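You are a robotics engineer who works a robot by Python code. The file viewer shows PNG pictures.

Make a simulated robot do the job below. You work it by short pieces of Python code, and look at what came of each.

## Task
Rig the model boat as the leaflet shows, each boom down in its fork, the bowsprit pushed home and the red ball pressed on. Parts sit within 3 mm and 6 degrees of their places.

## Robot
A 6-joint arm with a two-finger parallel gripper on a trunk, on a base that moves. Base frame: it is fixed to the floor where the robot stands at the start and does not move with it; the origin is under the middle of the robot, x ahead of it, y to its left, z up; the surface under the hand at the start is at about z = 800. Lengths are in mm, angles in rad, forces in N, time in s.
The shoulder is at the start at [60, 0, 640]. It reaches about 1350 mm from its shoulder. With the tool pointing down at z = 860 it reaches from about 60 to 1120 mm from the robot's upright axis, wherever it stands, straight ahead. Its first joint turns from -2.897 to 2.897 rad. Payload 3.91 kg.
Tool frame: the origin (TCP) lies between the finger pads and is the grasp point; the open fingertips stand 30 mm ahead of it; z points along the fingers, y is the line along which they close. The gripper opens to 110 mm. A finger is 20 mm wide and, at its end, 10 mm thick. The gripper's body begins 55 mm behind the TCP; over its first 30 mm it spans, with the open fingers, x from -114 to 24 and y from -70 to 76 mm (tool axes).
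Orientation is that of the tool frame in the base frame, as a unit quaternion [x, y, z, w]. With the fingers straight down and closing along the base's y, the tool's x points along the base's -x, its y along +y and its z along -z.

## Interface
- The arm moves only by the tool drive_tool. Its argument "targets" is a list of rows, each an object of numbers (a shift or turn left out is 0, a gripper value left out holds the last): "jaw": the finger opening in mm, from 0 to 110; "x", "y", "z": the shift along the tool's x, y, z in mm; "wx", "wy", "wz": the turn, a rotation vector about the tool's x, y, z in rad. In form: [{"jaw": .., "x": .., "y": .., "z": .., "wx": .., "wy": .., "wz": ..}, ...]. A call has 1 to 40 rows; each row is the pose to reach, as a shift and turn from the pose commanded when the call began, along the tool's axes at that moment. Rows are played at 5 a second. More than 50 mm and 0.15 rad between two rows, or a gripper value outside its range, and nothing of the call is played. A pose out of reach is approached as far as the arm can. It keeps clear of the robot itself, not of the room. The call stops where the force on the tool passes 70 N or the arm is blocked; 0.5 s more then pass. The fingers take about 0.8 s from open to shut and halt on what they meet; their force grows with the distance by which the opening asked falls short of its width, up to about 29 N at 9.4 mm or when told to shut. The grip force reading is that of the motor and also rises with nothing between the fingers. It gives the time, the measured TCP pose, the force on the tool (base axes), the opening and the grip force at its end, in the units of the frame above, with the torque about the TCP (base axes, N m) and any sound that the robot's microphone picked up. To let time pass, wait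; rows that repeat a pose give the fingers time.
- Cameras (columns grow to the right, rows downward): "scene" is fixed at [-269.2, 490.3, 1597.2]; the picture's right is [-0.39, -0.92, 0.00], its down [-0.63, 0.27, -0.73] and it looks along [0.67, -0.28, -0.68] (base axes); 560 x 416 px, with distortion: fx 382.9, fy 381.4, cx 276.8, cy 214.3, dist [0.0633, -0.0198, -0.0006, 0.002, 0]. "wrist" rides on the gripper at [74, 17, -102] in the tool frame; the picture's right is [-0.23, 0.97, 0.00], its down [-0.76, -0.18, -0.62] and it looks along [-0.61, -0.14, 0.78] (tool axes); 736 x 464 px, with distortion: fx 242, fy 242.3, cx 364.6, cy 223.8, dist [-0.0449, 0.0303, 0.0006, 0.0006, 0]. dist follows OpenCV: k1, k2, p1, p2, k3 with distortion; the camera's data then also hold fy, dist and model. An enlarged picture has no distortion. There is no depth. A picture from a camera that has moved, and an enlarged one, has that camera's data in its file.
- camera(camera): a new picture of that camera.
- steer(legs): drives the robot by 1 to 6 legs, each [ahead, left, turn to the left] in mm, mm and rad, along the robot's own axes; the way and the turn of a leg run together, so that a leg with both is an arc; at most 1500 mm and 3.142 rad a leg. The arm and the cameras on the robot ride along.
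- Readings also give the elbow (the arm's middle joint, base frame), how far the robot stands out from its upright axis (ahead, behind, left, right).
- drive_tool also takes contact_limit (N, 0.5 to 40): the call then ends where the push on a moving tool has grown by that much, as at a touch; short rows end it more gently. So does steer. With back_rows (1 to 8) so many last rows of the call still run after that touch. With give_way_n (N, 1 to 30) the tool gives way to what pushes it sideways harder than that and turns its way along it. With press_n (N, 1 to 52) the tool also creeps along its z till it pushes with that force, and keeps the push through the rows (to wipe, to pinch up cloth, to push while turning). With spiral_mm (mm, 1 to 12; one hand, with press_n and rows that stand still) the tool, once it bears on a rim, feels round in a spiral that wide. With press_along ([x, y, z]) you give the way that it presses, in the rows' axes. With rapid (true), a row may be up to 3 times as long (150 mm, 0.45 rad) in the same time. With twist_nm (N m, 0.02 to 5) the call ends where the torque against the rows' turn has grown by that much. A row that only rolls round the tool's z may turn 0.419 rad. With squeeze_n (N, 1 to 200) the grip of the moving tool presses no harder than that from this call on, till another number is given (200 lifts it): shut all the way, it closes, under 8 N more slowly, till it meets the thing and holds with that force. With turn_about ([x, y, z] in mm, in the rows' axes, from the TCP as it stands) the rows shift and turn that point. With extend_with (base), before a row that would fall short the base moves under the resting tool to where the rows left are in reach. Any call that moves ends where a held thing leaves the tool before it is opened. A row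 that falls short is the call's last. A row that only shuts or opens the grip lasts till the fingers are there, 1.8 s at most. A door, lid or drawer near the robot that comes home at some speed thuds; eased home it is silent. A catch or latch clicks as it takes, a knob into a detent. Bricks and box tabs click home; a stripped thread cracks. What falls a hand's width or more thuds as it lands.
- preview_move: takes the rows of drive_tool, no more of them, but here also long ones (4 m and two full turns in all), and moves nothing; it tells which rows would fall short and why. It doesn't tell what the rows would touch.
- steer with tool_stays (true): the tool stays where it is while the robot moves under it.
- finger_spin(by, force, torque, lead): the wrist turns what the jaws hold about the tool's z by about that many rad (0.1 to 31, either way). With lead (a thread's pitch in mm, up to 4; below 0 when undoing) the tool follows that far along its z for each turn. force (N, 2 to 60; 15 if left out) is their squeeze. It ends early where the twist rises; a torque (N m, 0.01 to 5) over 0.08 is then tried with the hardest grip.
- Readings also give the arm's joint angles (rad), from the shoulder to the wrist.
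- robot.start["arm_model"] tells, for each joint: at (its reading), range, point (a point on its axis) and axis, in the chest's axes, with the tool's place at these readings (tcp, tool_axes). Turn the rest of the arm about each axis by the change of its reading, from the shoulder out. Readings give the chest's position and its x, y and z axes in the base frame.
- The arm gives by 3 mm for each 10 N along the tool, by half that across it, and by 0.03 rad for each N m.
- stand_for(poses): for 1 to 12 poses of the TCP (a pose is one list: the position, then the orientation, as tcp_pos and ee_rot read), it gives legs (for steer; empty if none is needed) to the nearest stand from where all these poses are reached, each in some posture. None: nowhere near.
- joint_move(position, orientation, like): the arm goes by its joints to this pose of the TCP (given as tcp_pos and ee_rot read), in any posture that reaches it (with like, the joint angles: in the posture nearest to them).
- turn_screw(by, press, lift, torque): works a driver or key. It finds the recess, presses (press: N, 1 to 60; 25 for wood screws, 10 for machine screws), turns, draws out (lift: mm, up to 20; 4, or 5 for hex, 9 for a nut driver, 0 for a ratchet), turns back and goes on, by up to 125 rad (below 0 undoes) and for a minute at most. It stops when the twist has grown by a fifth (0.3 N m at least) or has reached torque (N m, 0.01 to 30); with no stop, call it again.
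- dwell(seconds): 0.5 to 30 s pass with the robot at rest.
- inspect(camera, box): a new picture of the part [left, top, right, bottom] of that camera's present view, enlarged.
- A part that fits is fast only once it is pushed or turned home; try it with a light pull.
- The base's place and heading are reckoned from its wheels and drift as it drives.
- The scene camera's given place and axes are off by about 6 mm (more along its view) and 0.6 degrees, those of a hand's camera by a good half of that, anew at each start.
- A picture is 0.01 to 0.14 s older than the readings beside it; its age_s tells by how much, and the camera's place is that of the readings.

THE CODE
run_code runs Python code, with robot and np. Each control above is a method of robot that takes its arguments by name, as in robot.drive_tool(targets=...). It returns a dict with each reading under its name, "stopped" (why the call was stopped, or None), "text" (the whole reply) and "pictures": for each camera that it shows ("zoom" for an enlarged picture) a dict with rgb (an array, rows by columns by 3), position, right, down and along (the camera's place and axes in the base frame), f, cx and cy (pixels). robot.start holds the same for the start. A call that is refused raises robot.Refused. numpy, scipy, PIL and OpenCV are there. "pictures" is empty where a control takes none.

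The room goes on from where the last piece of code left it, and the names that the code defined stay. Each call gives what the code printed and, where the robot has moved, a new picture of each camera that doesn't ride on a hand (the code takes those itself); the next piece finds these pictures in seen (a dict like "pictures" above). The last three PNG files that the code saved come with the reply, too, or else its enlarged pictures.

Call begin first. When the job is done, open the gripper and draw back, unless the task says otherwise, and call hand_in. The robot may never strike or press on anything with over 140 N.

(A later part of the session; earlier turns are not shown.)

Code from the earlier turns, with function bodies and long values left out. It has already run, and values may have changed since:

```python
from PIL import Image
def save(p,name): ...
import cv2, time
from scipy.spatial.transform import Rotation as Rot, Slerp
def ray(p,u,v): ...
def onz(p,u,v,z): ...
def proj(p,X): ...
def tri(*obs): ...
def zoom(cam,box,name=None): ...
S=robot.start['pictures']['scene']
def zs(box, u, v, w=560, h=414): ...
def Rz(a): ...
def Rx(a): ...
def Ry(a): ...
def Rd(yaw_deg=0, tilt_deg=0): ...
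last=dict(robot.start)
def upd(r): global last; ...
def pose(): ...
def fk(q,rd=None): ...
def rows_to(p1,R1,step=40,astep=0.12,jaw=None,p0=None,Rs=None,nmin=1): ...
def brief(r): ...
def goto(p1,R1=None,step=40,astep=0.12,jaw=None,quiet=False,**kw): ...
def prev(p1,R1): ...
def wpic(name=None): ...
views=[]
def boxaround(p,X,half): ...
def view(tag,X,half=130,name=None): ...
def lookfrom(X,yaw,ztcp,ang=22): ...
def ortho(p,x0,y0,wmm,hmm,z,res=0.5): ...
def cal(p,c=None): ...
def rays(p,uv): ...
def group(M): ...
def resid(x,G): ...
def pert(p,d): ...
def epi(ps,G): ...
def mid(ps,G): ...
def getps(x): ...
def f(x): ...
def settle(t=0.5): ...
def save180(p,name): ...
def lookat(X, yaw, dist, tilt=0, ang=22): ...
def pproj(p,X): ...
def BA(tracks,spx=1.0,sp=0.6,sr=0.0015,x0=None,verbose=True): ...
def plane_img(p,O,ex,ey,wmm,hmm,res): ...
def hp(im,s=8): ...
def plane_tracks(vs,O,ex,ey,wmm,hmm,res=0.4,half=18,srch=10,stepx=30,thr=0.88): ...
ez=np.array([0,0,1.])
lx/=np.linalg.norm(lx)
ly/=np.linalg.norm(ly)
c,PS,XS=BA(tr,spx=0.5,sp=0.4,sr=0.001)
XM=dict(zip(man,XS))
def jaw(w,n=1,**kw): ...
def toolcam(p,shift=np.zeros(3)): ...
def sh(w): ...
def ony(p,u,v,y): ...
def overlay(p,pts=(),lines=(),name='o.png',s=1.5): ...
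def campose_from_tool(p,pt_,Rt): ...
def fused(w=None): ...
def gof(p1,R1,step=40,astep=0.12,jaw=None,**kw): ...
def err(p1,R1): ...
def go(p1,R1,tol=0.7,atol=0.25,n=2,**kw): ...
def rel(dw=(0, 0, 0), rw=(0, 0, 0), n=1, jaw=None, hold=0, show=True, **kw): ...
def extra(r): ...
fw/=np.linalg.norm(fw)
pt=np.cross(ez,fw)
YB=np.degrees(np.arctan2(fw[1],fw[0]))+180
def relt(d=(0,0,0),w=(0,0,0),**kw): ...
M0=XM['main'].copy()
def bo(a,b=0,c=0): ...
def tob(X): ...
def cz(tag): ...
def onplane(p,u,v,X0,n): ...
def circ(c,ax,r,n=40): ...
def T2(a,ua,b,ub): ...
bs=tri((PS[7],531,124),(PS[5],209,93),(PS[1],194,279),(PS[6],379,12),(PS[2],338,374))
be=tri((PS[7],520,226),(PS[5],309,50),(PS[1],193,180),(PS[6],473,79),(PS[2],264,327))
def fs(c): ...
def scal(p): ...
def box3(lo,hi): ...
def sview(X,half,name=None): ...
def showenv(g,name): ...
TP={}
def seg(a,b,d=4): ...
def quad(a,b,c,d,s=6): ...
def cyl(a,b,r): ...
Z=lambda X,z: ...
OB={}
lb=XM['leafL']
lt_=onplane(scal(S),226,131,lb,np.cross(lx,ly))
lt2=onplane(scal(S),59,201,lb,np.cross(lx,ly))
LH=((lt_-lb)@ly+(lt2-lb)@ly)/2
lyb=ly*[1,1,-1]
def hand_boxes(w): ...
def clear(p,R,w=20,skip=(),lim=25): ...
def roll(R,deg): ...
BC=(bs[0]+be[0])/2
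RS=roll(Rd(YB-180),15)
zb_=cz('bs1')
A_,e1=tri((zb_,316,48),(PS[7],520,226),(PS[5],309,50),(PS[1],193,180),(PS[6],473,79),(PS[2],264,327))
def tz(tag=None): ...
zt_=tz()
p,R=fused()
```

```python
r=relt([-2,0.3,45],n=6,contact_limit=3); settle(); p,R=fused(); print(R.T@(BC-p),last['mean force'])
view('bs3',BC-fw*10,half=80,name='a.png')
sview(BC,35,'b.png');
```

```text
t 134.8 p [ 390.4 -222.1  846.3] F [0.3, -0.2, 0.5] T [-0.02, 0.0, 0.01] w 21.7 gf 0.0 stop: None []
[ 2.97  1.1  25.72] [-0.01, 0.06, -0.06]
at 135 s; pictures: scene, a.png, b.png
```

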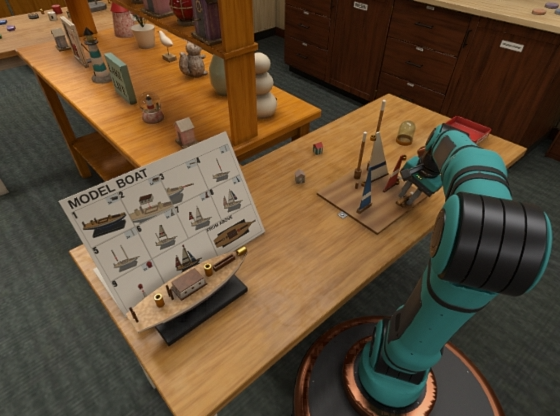

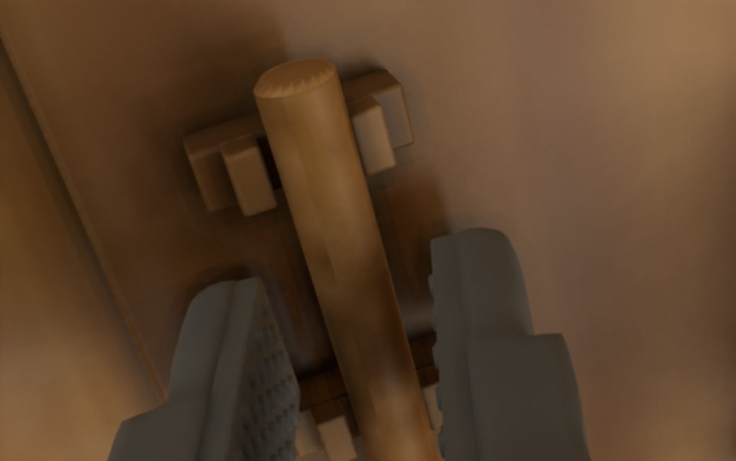

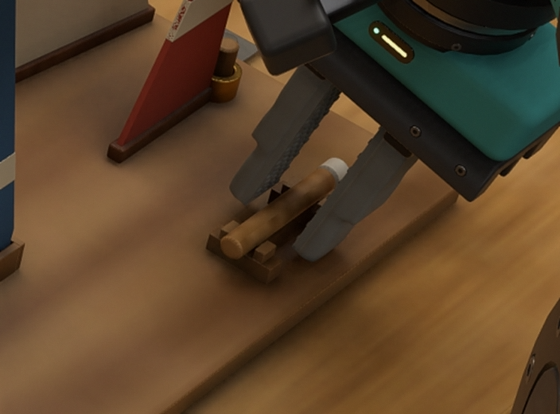

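```python
zt_=tz(); print([onz(zt_,*uv,25) for uv in [(295,77),(254,92),(335,67)]])
r=relt([0,0.3,2],n=2,contact_limit=3)
r=jaw(0,1,squeeze_n=25); extra(r); settle(); brief(last); pg,Rg=fused(); print(Rg.T@(A_-pg),last['mean force'])
view('bs4',BC-fw*15,half=70,name='a.png')
if 6<last['grip_width']<12:
    r=rel([0,0,12],n=3,contact_limit=5)
    r=relt([0,0,-100],n=5); settle(); brief(last)
    p,R=fused(); view('bs5',p+R@[20,0,23],half=62,name='b.png')
```

```text
[array([35.45,  1.29, 25.  ]), array([34.89, -3.8 , 25.  ]), array([35.48,  6.04, 25.  ])]
  t 136.2 p [ 389.6 -221.1  845.3] F [1.0, -0.3, 0.6] T [-0.03, 0.02, 0.01] w 21.7 gf 0.1 stop: None []
   >> ['mean force: [0.08, 0.04, 0.04]']
  t 138.0 p [ 389.1 -220.7  845.4] F [0.6, 0.1, 0.5] T [0.0, 0.0, 0.02] w 8.6 gf 21.3 stop: None []
[34.15  1.65 22.22] [0.18, 0.25, 0.0]
  t 139.3 p [ 391.3 -220.3  854.8] F [0.4, 0.0, -0.6] T [0.02, 0.01, 0.01] w 8.6 gf 21.2 stop: None []
  t 140.9 p [ 366.9 -232.2  953.8] F [0.6, 0.0, -0.2] T [-0.04, 0.02, -0.02] w 8.6 gf 21.0 stop: None []
  t 141.4 p [ 366.9 -231.8  954.1] F [-0.2, 0.3, 0.6] T [0.02, -0.03, 0.01] w 8.6 gf 21.2 stop: None []
at 141 s; pictures: scene, a.png, b.png
```

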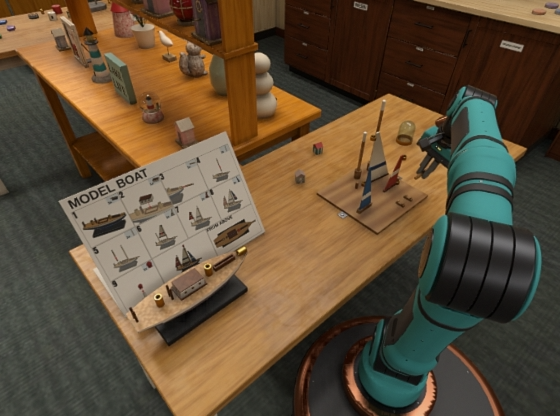

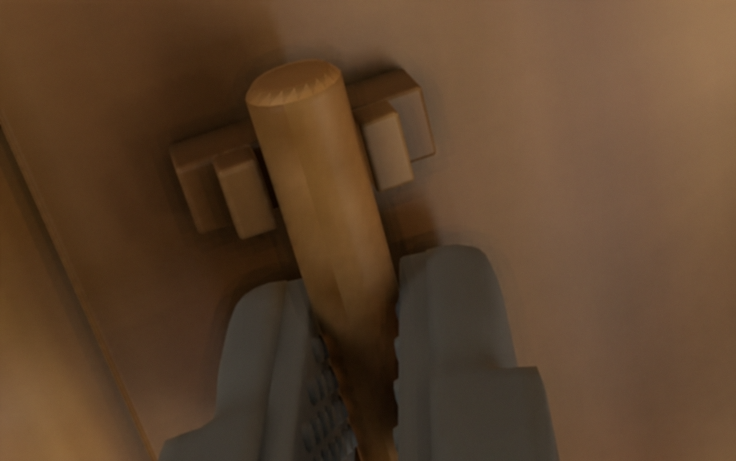

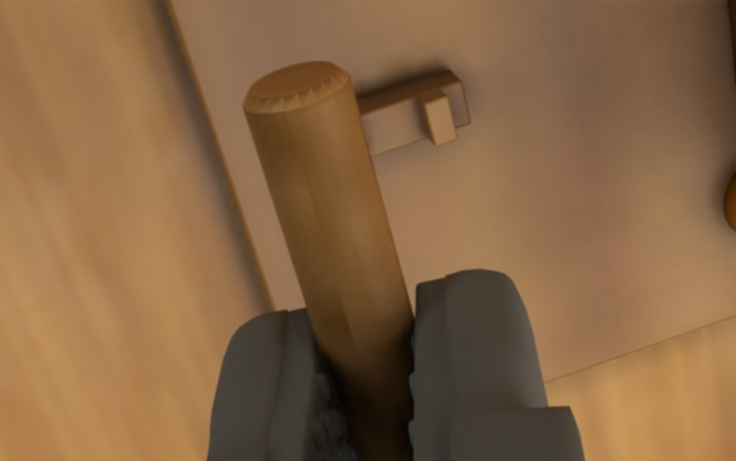

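```python
zt_=tz()
for zz in (22,23,24): print([onz(zt_,*uv,zz) for uv in [(295,81),(243,104),(350,75),(306,308),(414,315)]])
print(ony(zt_,295,81,0))
RE=np.array([36.2,0.2,22.6])
RI=Rd(YB-180)
MO=bo(105.8,0,7.8)
pI=MO+fw*10-RI@RE; print(pI,clear(pI,RI,9),clear(pI-fw*32,RI,9))
gof([350,-200,1100],RS)
gof([330,30,1100],RI)
gof(pI+[0,0,90]+fw*20,RI)
go(pI,RI,step=20)
view('bs6',MO,half=62,name='a.png'); sv=sview(MO+fw*10,30,'b.png')
```

```text
[array([34.98,  0.55, 22.  ]), array([34.09, -4.53, 22.  ]), array([34.37,  5.39, 22.  ]), array([13.47, -4.75, 22.  ]), array([10.29,  5.35, 22.  ])]
[array([34.66,  0.38, 23.  ]), array([33.76, -4.74, 23.  ]), array([34.05,  5.26, 23.  ]), array([12.98, -4.96, 23.  ]), array([ 9.77,  5.22, 23.  ])]
[array([34.34,  0.21, 24.  ]), array([33.43, -4.95, 24.  ]), array([33.72,  5.13, 24.  ]), array([12.49, -5.17, 24.  ]), array([ 9.26,  5.09, 24.  ])]
[33.94  0.   25.25]
[349.11 272.94 910.9 ] ([], np.float64(880.9)) ([('deck', 'finger+', 2.4), ('deck', 'finger-', 2.7)], np.float64(880.9))
  at [348.19 271.96 910.54] err [0.92 0.98 0.36] [-0.06  0.37  0.09] F [-0.14, -0.05, 0.01] w 8.6
at 151 s; pictures: scene, a.png, b.png
```

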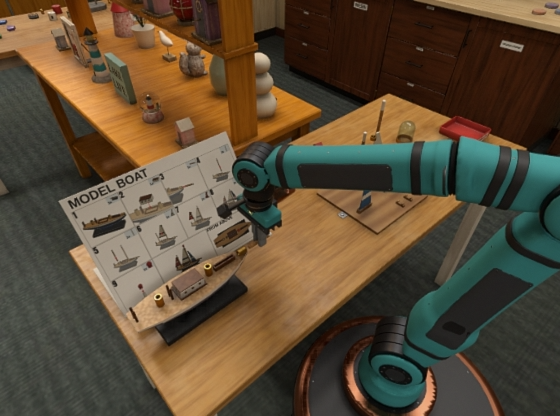

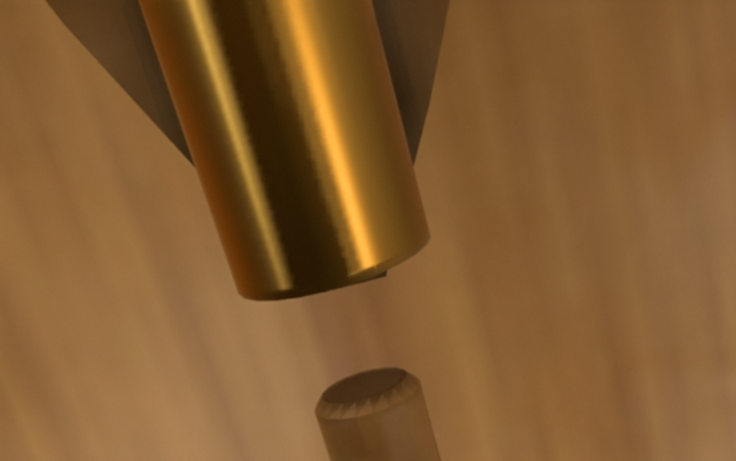

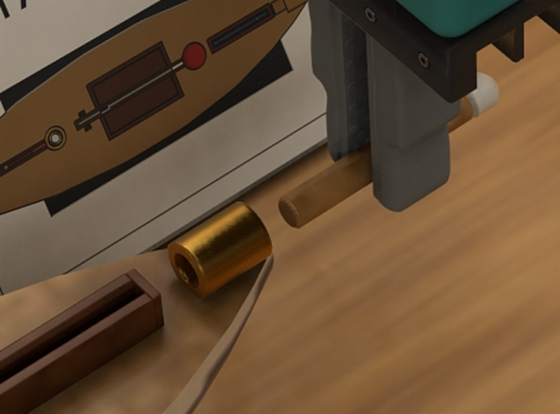

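```python
zt_=tz()
print('tube',[onz(zt_,*uv,23) for uv in [(140,0),(241,296),(373,0),(430,238)]])
print('rod',[onz(zt_,*uv,23) for uv in [(316,412),(420,382),(330,460),(440,460)]])
sv2=sview(MO+fw*5,20); im=overlay(sv2,[],[],'a.png',2)
f=lambda uv:tob(onplane(sv,*uv,M0,pt))
print('scene tube',f((184,270)),(f((170,241))+f((203,296)))/2,(f((239,202))+f((270,254)))/2)
print('scene rod',f((289,212)),(f((283,198))+f((299,226)))/2,f((331,165)),f((372,182)),f((486,93)))
```

```text
tube [array([67.06, -8.02, 23.  ]), array([44.71, -7.91, 23.  ]), array([62.96,  9.33, 23.  ]), array([45.48,  9.17, 23.  ])]
rod [array([33.57, -4.73, 23.  ]), array([34.01,  5.18, 23.  ]), array([28.97, -4.86, 23.  ]), array([26.61,  5.09, 23.  ])]
scene tube [82.74  0.    9.04] [83.61  0.    8.84] [106.14   0.     8.1 ]
scene rod [117.62   0.     6.15] [118.29   0.     5.62] [132.47   0.    14.06] [145.95   0.    -2.41] [187.12   0.     4.43]
at 151 s; pictures: a.png
```

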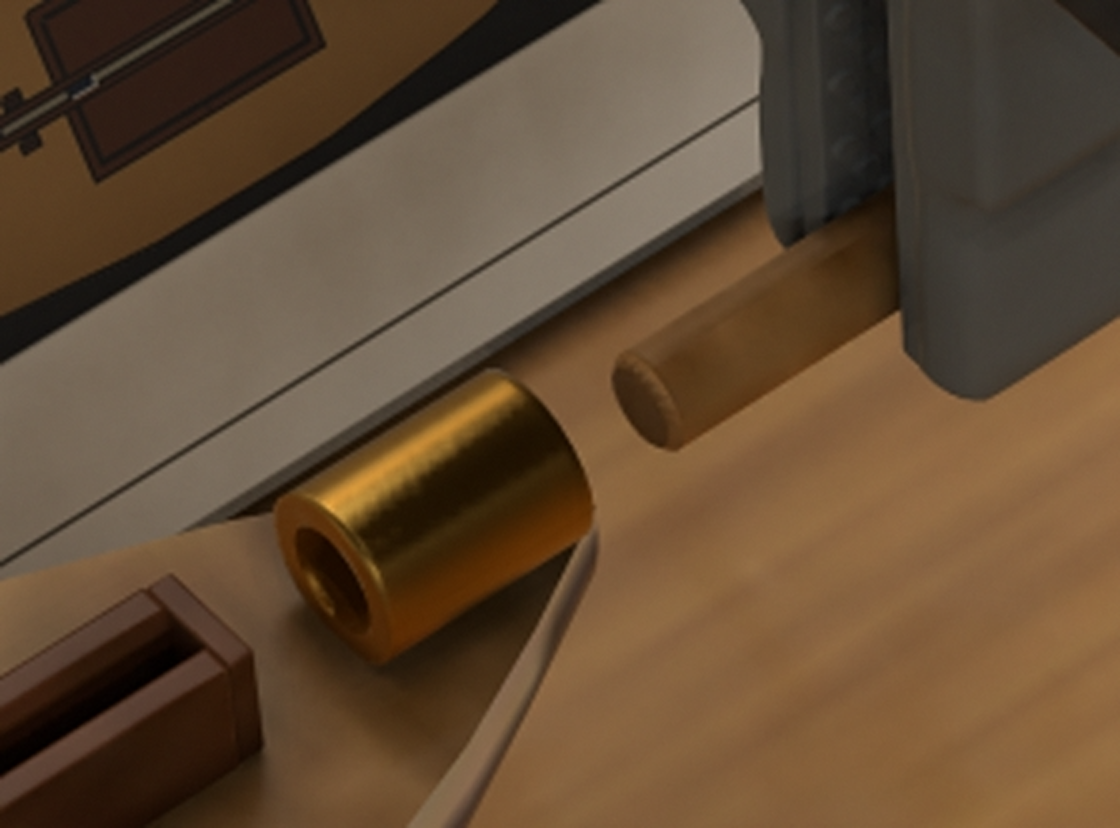

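```python
def uvs(u,v,s): return ((u+0.5)/s-0.5,(v+0.5)/s-0.5)
def lineoff(p,uv,X0,ax):
    # signed distance between the pixel's ray and the line (X0,ax); also normal
    o,d=ray(p,*uv); n=np.cross(ax,d); n/=np.linalg.norm(n); return (o-X0)@n,n
for nm,uv in [('tube ctr',(331,578)),('tube top',(305,487)),('tube top',(480,371)),('rod ctr',(645,399)),('rod top',(630,346)),('rod top',(780,254)),('rod bot',(685,446)),('rod bot',(895,313))]:
    d,n=lineoff(sv2,uvs(*uv,2),MO,fw); print(nm,round(d,2),n@pt,n[2])
```

```text
tube ctr 0.47 0.802475825112714 0.5966846320374515
tube top 8.31 0.7970828539269562 0.6038699561790257
tube top 8.88 0.796689004619326 0.604389468735738
rod ctr -0.81 0.8033501104808898 0.5955070108658187
rod top 3.82 0.8001757632677282 0.5997655774374757
rod top 3.72 0.8002457793975142 0.5996721542280126
rod bot -6.16 0.8069847902563706 0.590572221066045
rod bot -6.11 0.8069497637047762 0.5906200799641051
at 151 s; pictures: none, as the robot has not moved
```

```python
from scipy.signal import find_peaks
def strip(p,X0,ax,a0,a1,hw=14,res=0.05):
    ax=np.array(ax,float); d=X0+ax*(a0+a1)/2-p['position']; n=np.cross(ax,d); n/=np.linalg.norm(n)
    im,m=plane_img(p,X0+ax*a0-n*hw,ax,n,a1-a0,2*hw,res); return im,m,n
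def edges(p,X0,ax,a0,a1,hw=14,res=0.05,k=4,sm=0.15):
    im,m,n=strip(p,X0,ax,a0,a1,hw,res)
    pr=cv2.GaussianBlur(im.astype(np.float32).mean(1)[:,None,:],(1,0),sigmaX=0.1,sigmaY=sm/res)[:,0]
    g=np.linalg.norm(np.gradient(pr,axis=0),axis=1); pk,_=find_peaks(g); pk=pk[np.argsort(-g[pk])[:k]]; pk.sort()
    return [(round(float(i*res-hw),2),round(float(g[i]/res))) for i in pk],n
def bsmeasure():
    view('bs',MO+fw*3,half=62); w=tz(); s=sview(MO+fw*5,20); p,R=fused()
    ex=np.array([1.,0,0]); X0=np.array([0,0,23.])
    print('W rod',edges(w,X0,ex,24,31,k=3)); xm=(R.T@(MO-p))[0]; print('mouth x',xm)
    print('W tube',edges(w,X0,ex,xm+1.5,xm+4,k=6)[0])
    ar=xm-35
    print('S rod',edges(s,MO,fw,max(ar,0)+9,max(ar,0)+18,k=4,sm=.3),'\nS tube',edges(s,MO,fw,-16,-6,k=6,sm=.3)[0])
    a=strip(w,X0,ex,15,60,res=0.06)[0]; b=strip(s,MO,-fw,-20,25,res=0.06)[0]
    im=np.vstack([a,b]).copy()
    for y0_ in (0,a.shape[0]):
        for o in(-8.5,-5,0,5,8.5):
            y=int(round(y0_+(o+14)/0.06)); im[y,::6]=(0,255,255)
    Image.fromarray(im).save('a.png')
rel(fw*-7+pt*0.7+ez*1.4,n=3,contact_limit=2); settle()
bsmeasure()
```

```text
t 152.4 p [348.9 279.  911.3] F [-0.9, -0.5, -0.1] T [0.0, 0.05, 0.03] w 8.6 gf 20.8 stop: None []
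W rod ([(-5.1, 115), (-0.65, 20), (4.75, 174)], array([ 0.  , -0.99, -0.17]))
mouth x 39.90817744743126
W tube [(-7.35, 147), (-2.3, 166), (-1.0, 229), (0.0, 142), (5.2, 162), (9.5, 216)]
S rod ([(-3.9, 98), (8.15, 39), (9.7, 66), (10.8, 154)], array([0.76, 0.25, 0.6 ])) 
S tube [(4.25, 70), (5.5, 103), (7.0, 99), (8.75, 93), (9.6, 85), (10.75, 114)]
at 153 s; pictures: scene, a.png
```

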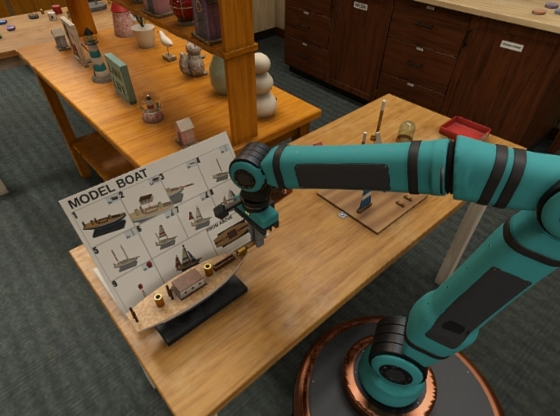

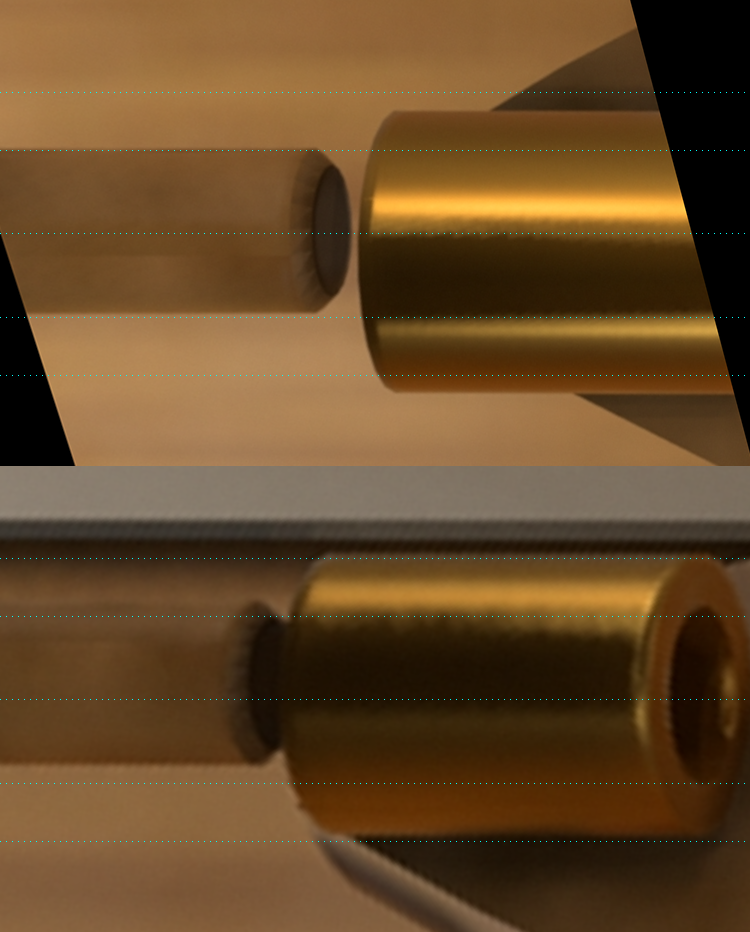

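```python
rel(pt*-1.1+ez*0.15,n=2,contact_limit=2); settle()
bsmeasure()
```

```text
t 153.5 p [345.7 278.4 912.6] F [-0.5, -0.1, -0.3] T [0.03, 0.03, 0.0] w 8.6 gf 21.2 stop: None []
W rod ([(-5.15, 107), (-0.5, 16), (4.75, 173)], array([ 0.  , -0.99, -0.17]))
mouth x 39.259018963637075
W tube [(-8.75, 150), (-3.85, 177), (-2.5, 198), (-1.35, 177), (3.7, 154), (8.05, 211)]
S rod ([(-4.3, 100), (8.1, 39), (9.7, 65), (10.8, 156)], array([0.76, 0.25, 0.6 ])) 
S tube [(4.35, 88), (5.5, 87), (7.0, 99), (8.75, 94), (9.6, 86), (10.75, 114)]
at 154 s; pictures: scene, a.png
```

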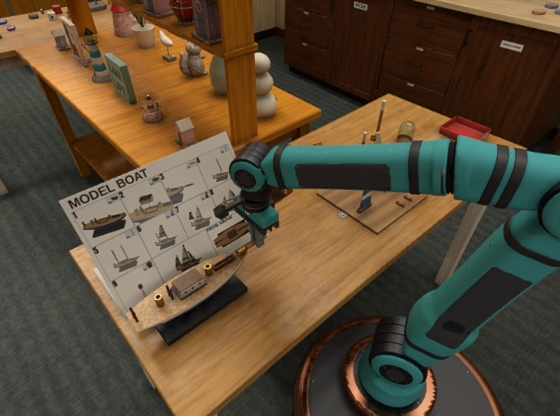

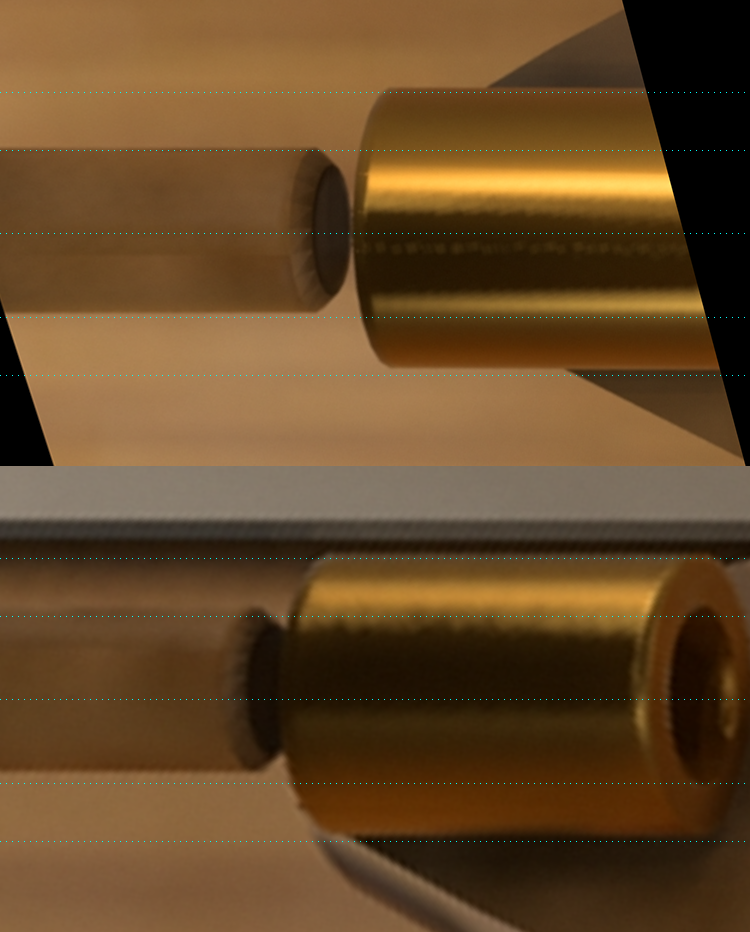

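```python
r=rel(fw*-10+ez*-0.5,n=10,contact_limit=3); settle(); print(last['mean force'],last['wrist_torque'],tob(fused()[0]))
bsmeasure()
```

```text
t 156.4 p [344.  289.1 912.4] F [3.1, -0.2, -0.4] T [-0.02, -0.02, -0.05] w 8.6 gf 21.4 stop: None []
[2.37, -0.22, 0.41] [-0.02, -0.07, -0.07] [134.77   0.21  31.73]
W rod ([(-1.75, 135), (4.75, 93), (7.65, 68)], array([ 0.  , -0.99, -0.17]))
mouth x 29.147141737947436
W tube [(-9.15, 166), (-4.15, 118), (-3.15, 78), (-1.75, 262), (3.55, 74), (7.7, 227)]
S rod ([(-4.9, 113), (8.5, 22), (9.7, 48), (10.8, 120)], array([0.76, 0.25, 0.6 ])) 
S tube [(4.6, 86), (5.45, 101), (7.0, 99), (8.7, 95), (9.6, 85), (10.75, 118)]
at 157 s; pictures: scene, a.png
```

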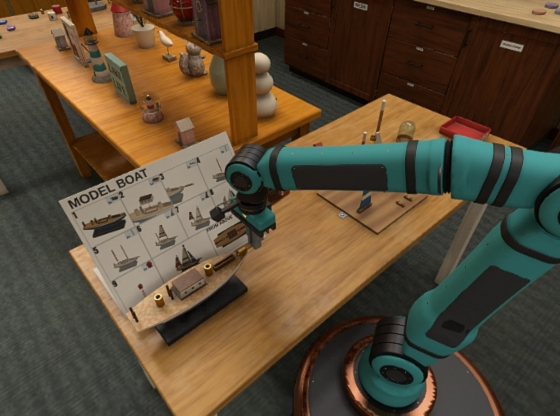

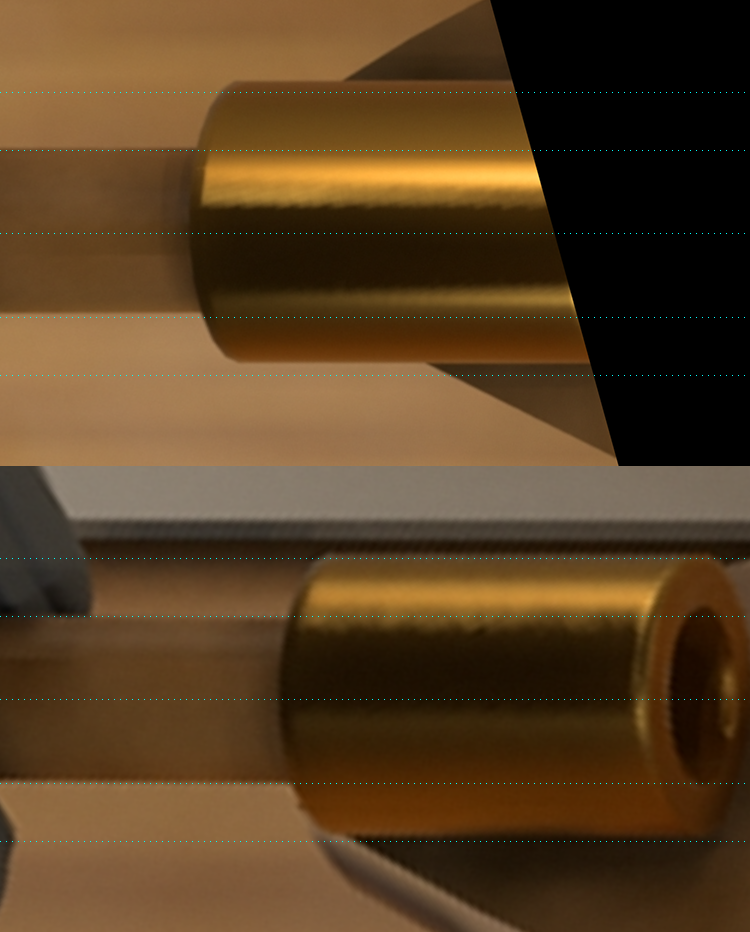

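```python
def fb():
    F=np.array(last['mean force']); return np.array([F@fw,F@pt,F[2]])
r=rel(pt*0.5,n=1); settle(); print(fb())
r=rel(fw*-15,n=12,contact_limit=5); settle(); print(fb(),last['wrist_torque'],tob(fused()[0]))
view('bs7',MO-fw*8,half=75,name='a.png'); sview(MO,25,'b.png');
```

```text
t 157.3 p [343.9 289.3 912.4] F [0.7, -0.2, -0.5] T [0.03, 0.02, 0.0] w 8.6 gf 21.0 stop: None []
[ 0.09  0.24 -0.05]
  t 160.6 p [340.1 301.9 911.8] F [-0.2, 0.6, 0.5] T [0.0, -0.01, 0.0] w 8.6 gf 21.1 stop: None []
[-0.28 -0.37 -0.22] [0.01, -0.01, 0.0] [120.91   0.71  31.35]
at 161 s; pictures: scene, a.png, b.png
```

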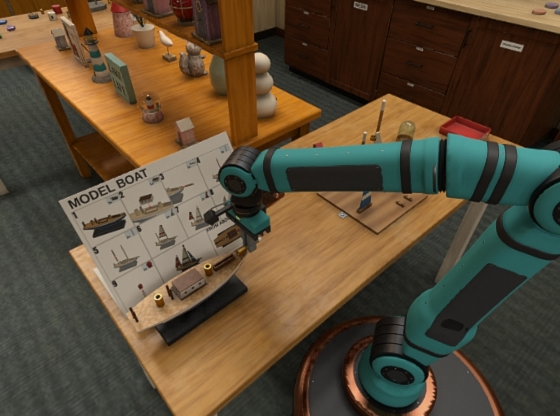

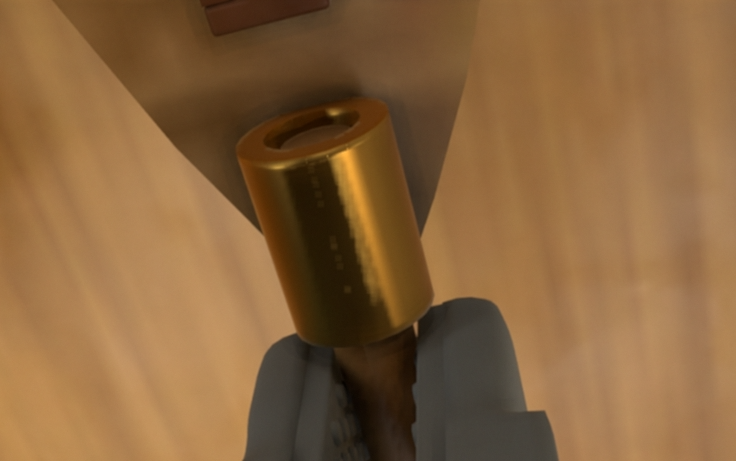

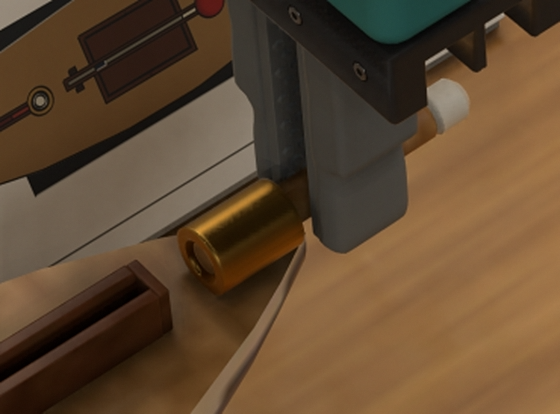

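```python
jaw(20,2); rel(fw*15.5,n=3,contact_limit=3); settle(); print(tob(fused()[0]))
r=jaw(0,1,squeeze_n=25); settle(); brief(last); print(fb())
view('bs8',MO-fw*12,half=75,name='a.png')
r=rel(fw*-17,n=17,contact_limit=4); extra(r); settle(); print(fb(),last['wrist_torque'],tob(fused()[0]))
view('bs9',MO-fw*20,half=75,name='b.png'); sview(MO,25,'c.png');
```

```text
t 162.9 p [344.2 288.8 912.7] F [-0.2, -0.2, 0.8] T [-0.01, 0.02, 0.0] w 19.9 gf 0.1 stop: None []
[135.09   0.83  32.05]
  t 165.3 p [344.4 288.6 912.9] F [0.5, 0.4, -0.1] T [-0.01, -0.03, 0.02] w 8.4 gf 21.5 stop: None []
[-0.84 -1.22 -0.1 ]
  t 166.5 p [343.9 289.  912.6] F [-1.5, 0.8, -0.2] T [0.0, 0.03, 0.1] w 8.4 gf 21.7 stop: stopped in row 4: the force on the tool changed by as much as was asked; the commanded pose now lies on the row's line, as far along as the tool got []
   >> ["stopped in row 4: the force on the tool changed by as much as was asked; the commanded pose now lies on the row's line, as far along as the tool got"]
[-1.74 -1.13 -0.08] [-0.07, 0.0, 0.02] [134.54   0.38  32.19]
at 167 s; pictures: scene, a.png, b.png, c.png
```

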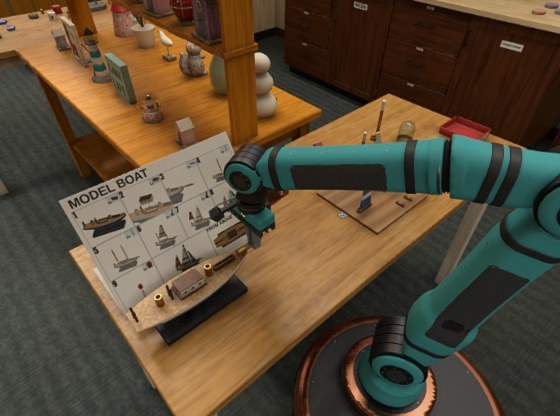

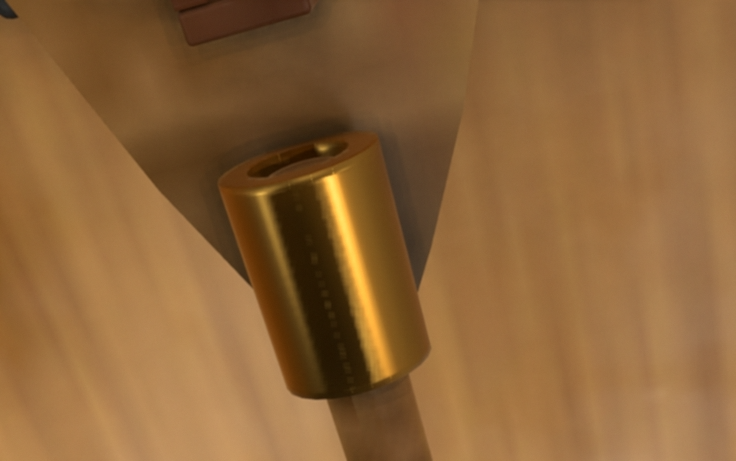

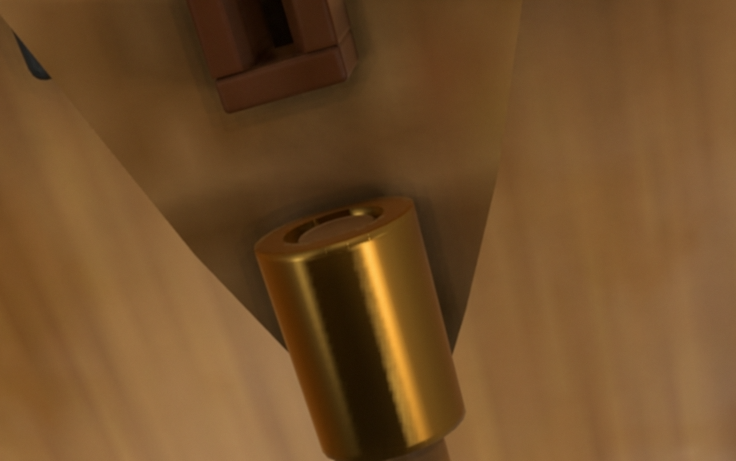

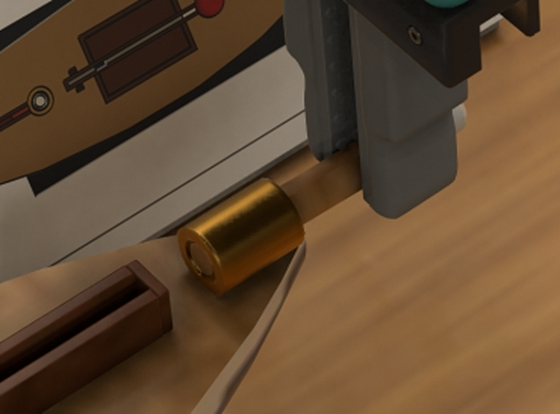

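```python
def sfix(X,half):
    return sview(X,half)
ref_box=[150,275,215,323]
def hullpic(): return zoom('scene',[125,280,190,328])
H0=hullpic()
def hullshift():
    H=hullpic(); a=cv2.cvtColor(np.asarray(H0['rgb']).astype(np.uint8),cv2.COLOR_RGB2GRAY).astype(np.float32); b=cv2.cvtColor(np.asarray(H['rgb']).astype(np.uint8),cv2.COLOR_RGB2GRAY).astype(np.float32)
    u,v=pproj(scal(H0),XM['miz']-[0,0,15])[0].astype(int); h=60
    c=cv2.matchTemplate(b[v-h-20:v+h+20,u-h-20:u+h+20],a[v-h:v+h,u-h:u+h],cv2.TM_CCOEFF_NORMED); _,mx,_,loc=cv2.minMaxLoc(c)
    print('  hull shift px',np.array(loc)-20,round(mx,3))
rel(pt*-0.3,n=1)
r=rel(fw*-6,n=8,contact_limit=10); extra(r); settle(); print(fb(),last['wrist_torque'],tob(fused()[0])); hullshift()
view('bs9',MO-fw*20,half=75,name='b.png'); sview(MO,25,'c.png');
```

```text
t 167.8 p [345.  289.8 913.3] F [2.0, 0.6, -0.2] T [-0.03, 0.0, -0.05] w 8.4 gf 21.9 stop: None []
  t 170.0 p [342.2 294.3 912.6] F [0.0, -2.3, 2.8] T [0.0, 0.01, 0.03] w 8.4 gf 21.3 stop: None []
[1.53 0.19 2.45] [0.04, -0.01, -0.02] [128.98   0.54  31.79]
  hull shift px [0 0] 1.0
at 171 s; pictures: scene, b.png, c.png
```

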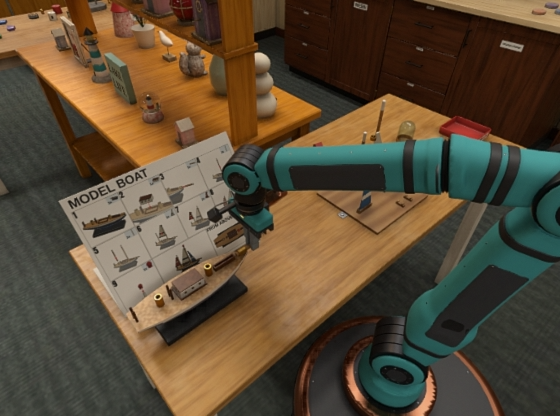

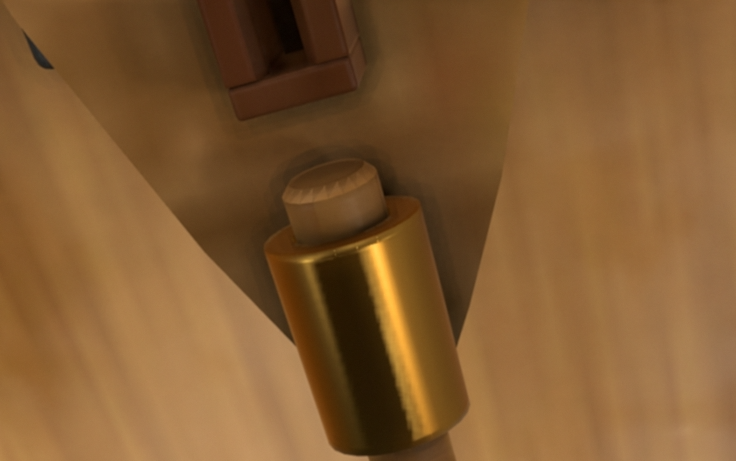

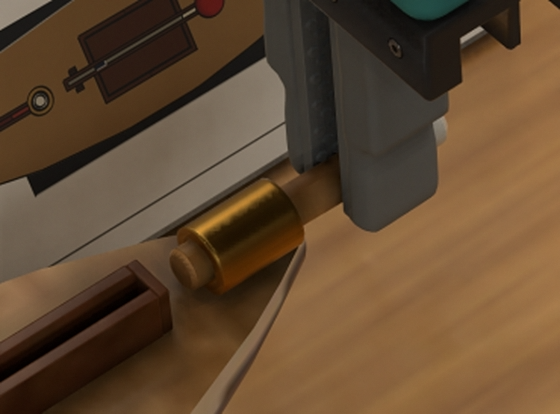

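```python
rel(ez*0.6,n=1); settle(); print(fb())
r=rel(fw*-10,n=12,contact_limit=10); extra(r); settle(); print(fb(),last['wrist_torque'],tob(fused()[0])); hullshift()
view('bs10',MO-fw*25,half=70,name='b.png'); sview(MO,25,'c.png');
```

```text
t 171.6 p [342.  294.6 912.6] F [1.3, 2.4, 0.3] T [-0.01, -0.05, -0.06] w 8.4 gf 21.3 stop: None []
[0.23 1.14 0.  ]
  t 175.0 p [339.4 300.9 913.3] F [1.2, -4.7, -0.4] T [-0.12, -0.08, -0.02] w 8.4 gf 21.8 stop: stopped in row 12: the force on the tool changed by as much as was asked; the commanded pose now lies on the row's line, as far along as the tool got []
   >> ["stopped in row 12: the force on the tool changed by as much as was asked; the commanded pose now lies on the row's line, as far along as the tool got"]
[3.63 0.12 0.26] [-0.14, -0.03, 0.0] [122.15   0.07  33.16]
  hull shift px [0 0] 0.99
at 176 s; pictures: scene, b.png, c.png
```

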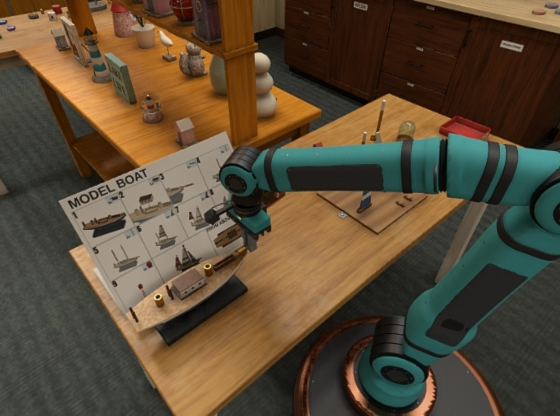

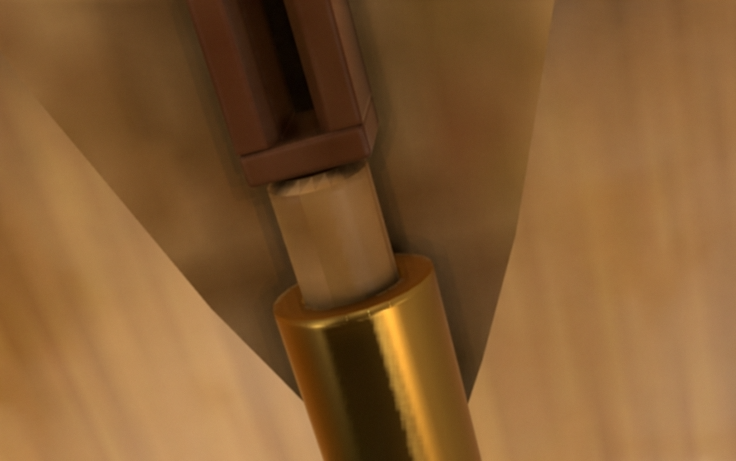

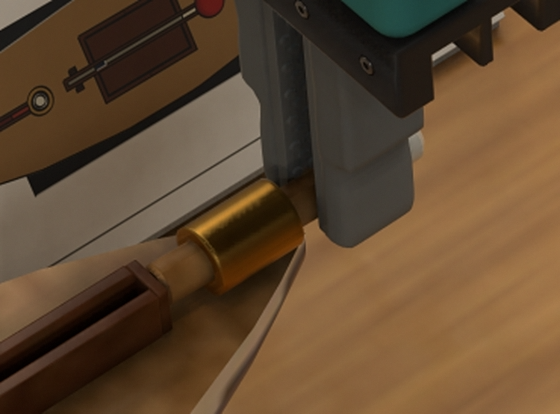

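```python
jaw(26,2); rel([0,0,70],n=4); settle(); view('bs11',MO,half=90,name='a.png')
gof([340,250,1140],RI)
MT=XM['tall']
gof([MT[0],MT[1],1150],RI)
go([MT[0],MT[1],1100],RI,n=1)
view('tm1',MT-[0,0,40],half=62,name='b.png')
zt_=tz(); p,R=fused(); print(R.T@(MT-p))
```

```text
t 177.6 p [339.7 300.7 983.4] F [-0.2, 0.0, 0.3] T [0.0, 0.04, 0.0] w 25.6 gf 0.1 stop: None []
  at [ 579.92 -210.49 1101.19] err [-1.55 -0.8  -1.19] [-0.13  0.13  0.09] F [0.01, 0.0, -0.18] w 25.6
[-0.35 -1.85 44.96]
at 186 s; pictures: scene, a.png, b.png
```

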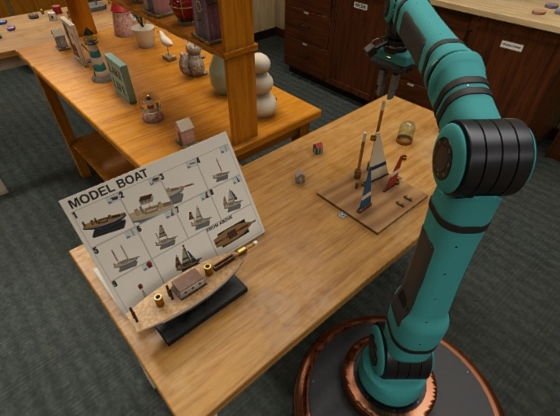

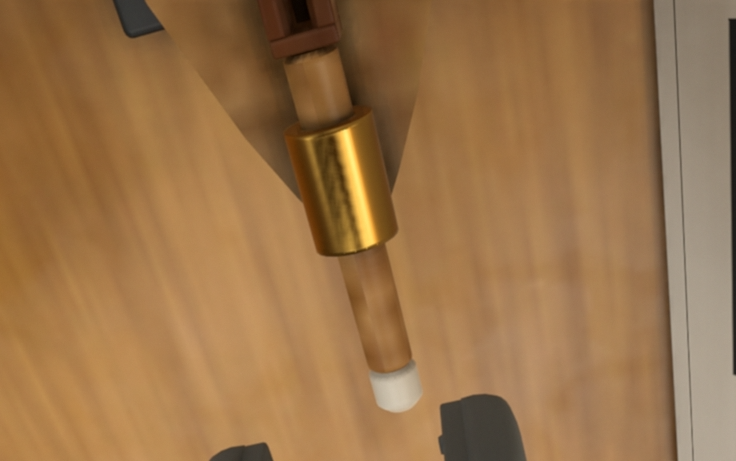

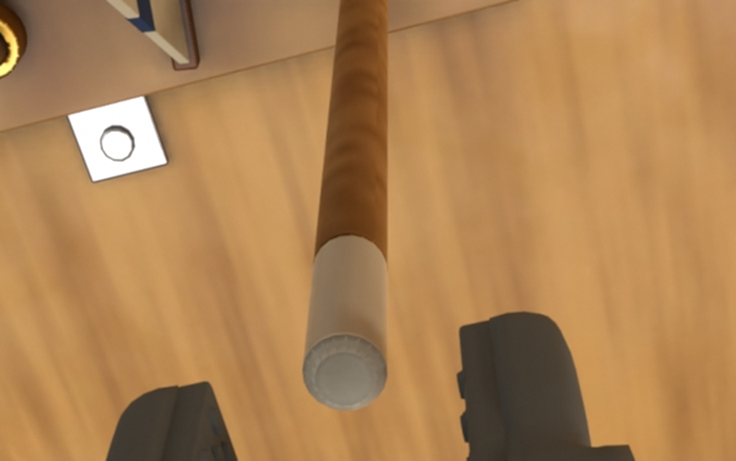

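```python
m_=onz(zt_,344,374,45); print(m_,onz(zt_,303,371,47),onz(zt_,387,371,47))
relt([m_[0],m_[1],60],n=8,contact_limit=2); settle()
p,R=fused(); print(R.T@(MT-p),R.T@(TP['tallSock']-p),err(p,RI)[1])
view('tm2',p+R@[0,0,30],half=80,name='a.png')
def rodoff(w,z0,z1,X0=(0,0,0),k=2,hw=12):
    return edges(w,np.array(X0,float),np.array([0,0,1.]),z0,z1,hw=hw,k=k)
print(rodoff(tz(),35,60,k=4))
sview(MT-[0,0,20],22,'b.png');
```

```text
[-0.61 -1.55 45.  ] [-0.11 -6.52 47.  ] [-2.43  3.23 47.  ]
  t 188.7 p [ 577.5 -214.4 1041. ] F [0.1, -0.1, -1.7] T [-0.02, -0.04, 0.02] w 25.6 gf 0.1 stop: None []
[  2.43   1.59 -15.38] [  1.53   2.11 209.82] [-0.12  0.09  0.16]
([(-11.8, 43), (-6.3, 268), (4.0, 242), (6.95, 9)], array([ 0.28, -0.96,  0.  ]))
at 189 s; pictures: scene, a.png, b.png
```

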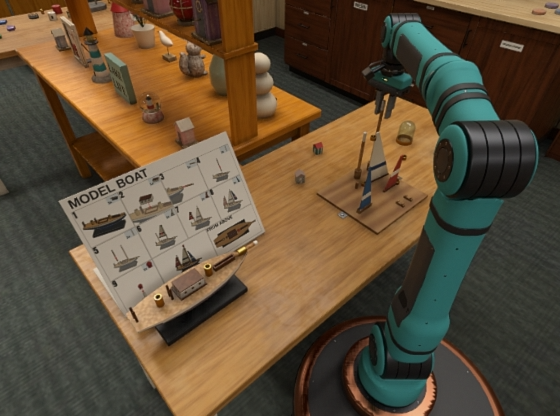

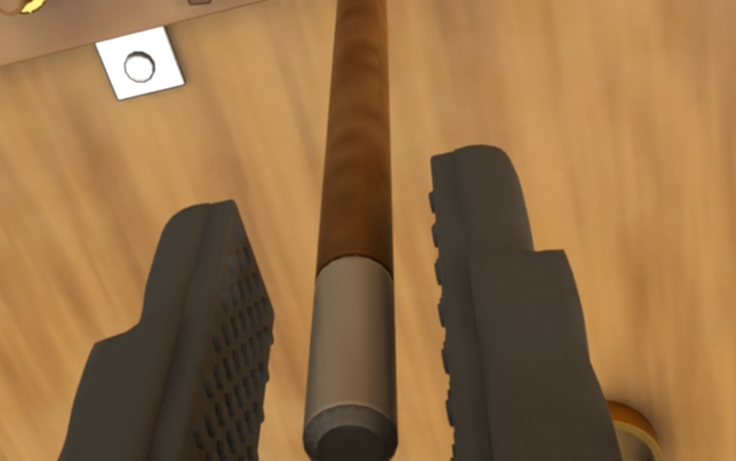

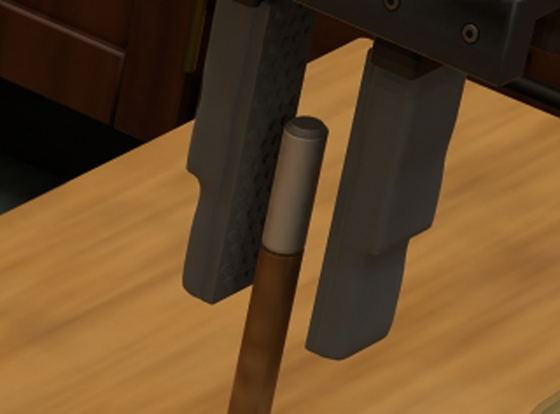

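```python
print(onz(tz(),350,445,-15.3))
relt([1.5,1.4,0],n=2); settle(); view('tm3',p+R@[0,0,30],half=80); print(rodoff(tz(),35,60,k=3))
r=jaw(0,1,squeeze_n=25); extra(r); settle(); brief(last); print(last['mean force']); pg,Rg=fused(); print(pg)
view('tm4',pg+Rg@[0,0,70],half=110,name='a.png')
if 6<last['grip_width']<12:
    r=rel([0,0,40],n=8,contact_limit=8); settle(); print(last['mean force'])
    p,R=fused(); view('tm5',p+R@[0,0,230],half=62,name='b.png'); sview(TP['tallSock']+[0,0,15],20,'c.png')
```

```text
[  1.35   1.5  -15.3 ]
  t 189.9 p [ 578.6 -213.8 1040.7] F [-0.1, 0.4, -0.6] T [0.0, 0.0, 0.03] w 25.6 gf 0.0 stop: None []
([(-11.8, 41), (-4.7, 262), (5.35, 231)], array([ 0.28, -0.96,  0.  ]))
   >> ['mean force: [0.14, -0.23, 0.44]']
  t 191.7 p [ 578.  -213.8 1039.5] F [0.4, -0.3, 0.1] T [0.02, -0.02, 0.04] w 9.0 gf 24.0 stop: None []
[0.36, 0.22, 0.92]
[ 577.97 -212.86 1039.19]
  t 193.8 p [ 578.  -213.1 1082.2] F [-0.9, -0.6, 0.0] T [0.0, -0.03, -0.01] w 9.0 gf 24.0 stop: None []
[-0.24, 0.02, -0.25]
at 194 s; pictures: scene, a.png, b.png, c.png
```

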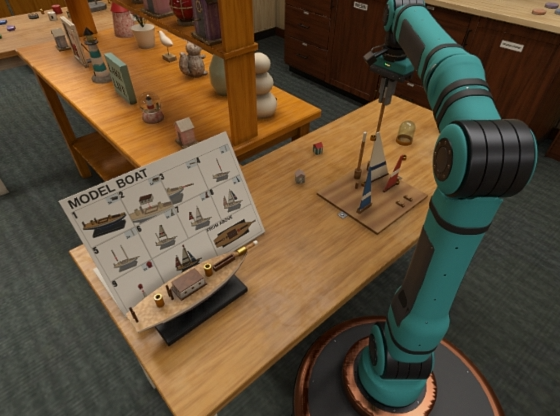

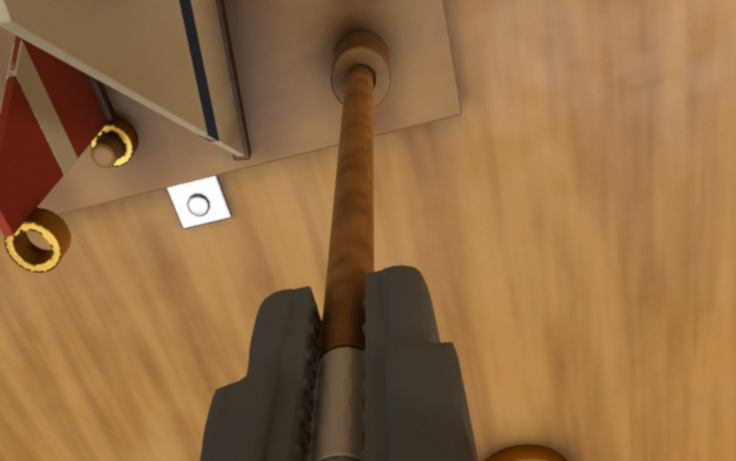

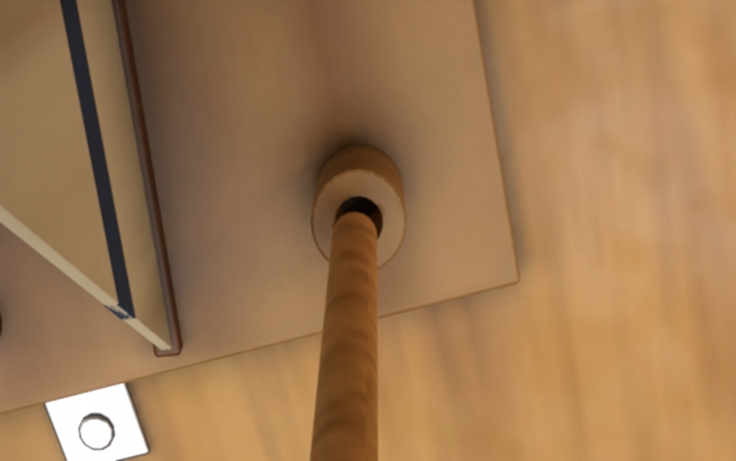

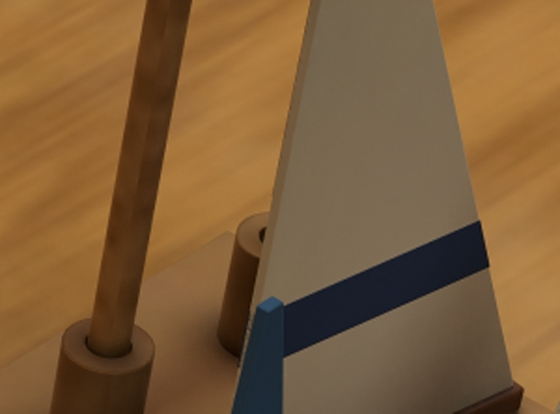

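```python
rel([0,0,190],n=6)
SM=bo(0,0,27)
gof([SM[0],SM[1],1270],RI,step=35)
go([SM[0],SM[1],SM[2]+233+15],RI,step=20,n=1)
p,R=fused(); view('tm6',SM,half=62,name='a.png'); sv=sview(SM+[0,0,8],20,'b.png'); print(last['joint angles'])
```

```text
t 195.9 p [ 580.1 -215.2 1271.2] F [-0.3, -0.9, -0.8] T [0.01, 0.0, 0.02] w 9.0 gf 24.5 stop: None []
  at [ 302.65  418.17 1155.96] err [-0.83 -0.77 -0.46] [-0.04  0.09  0.04] F [-0.06, 0.33, 0.06] w 9.0
[-1.047, -0.169, 0.0, 1.585, -0.003, 1.724, 2.302]
at 204 s; pictures: scene, a.png, b.png
```

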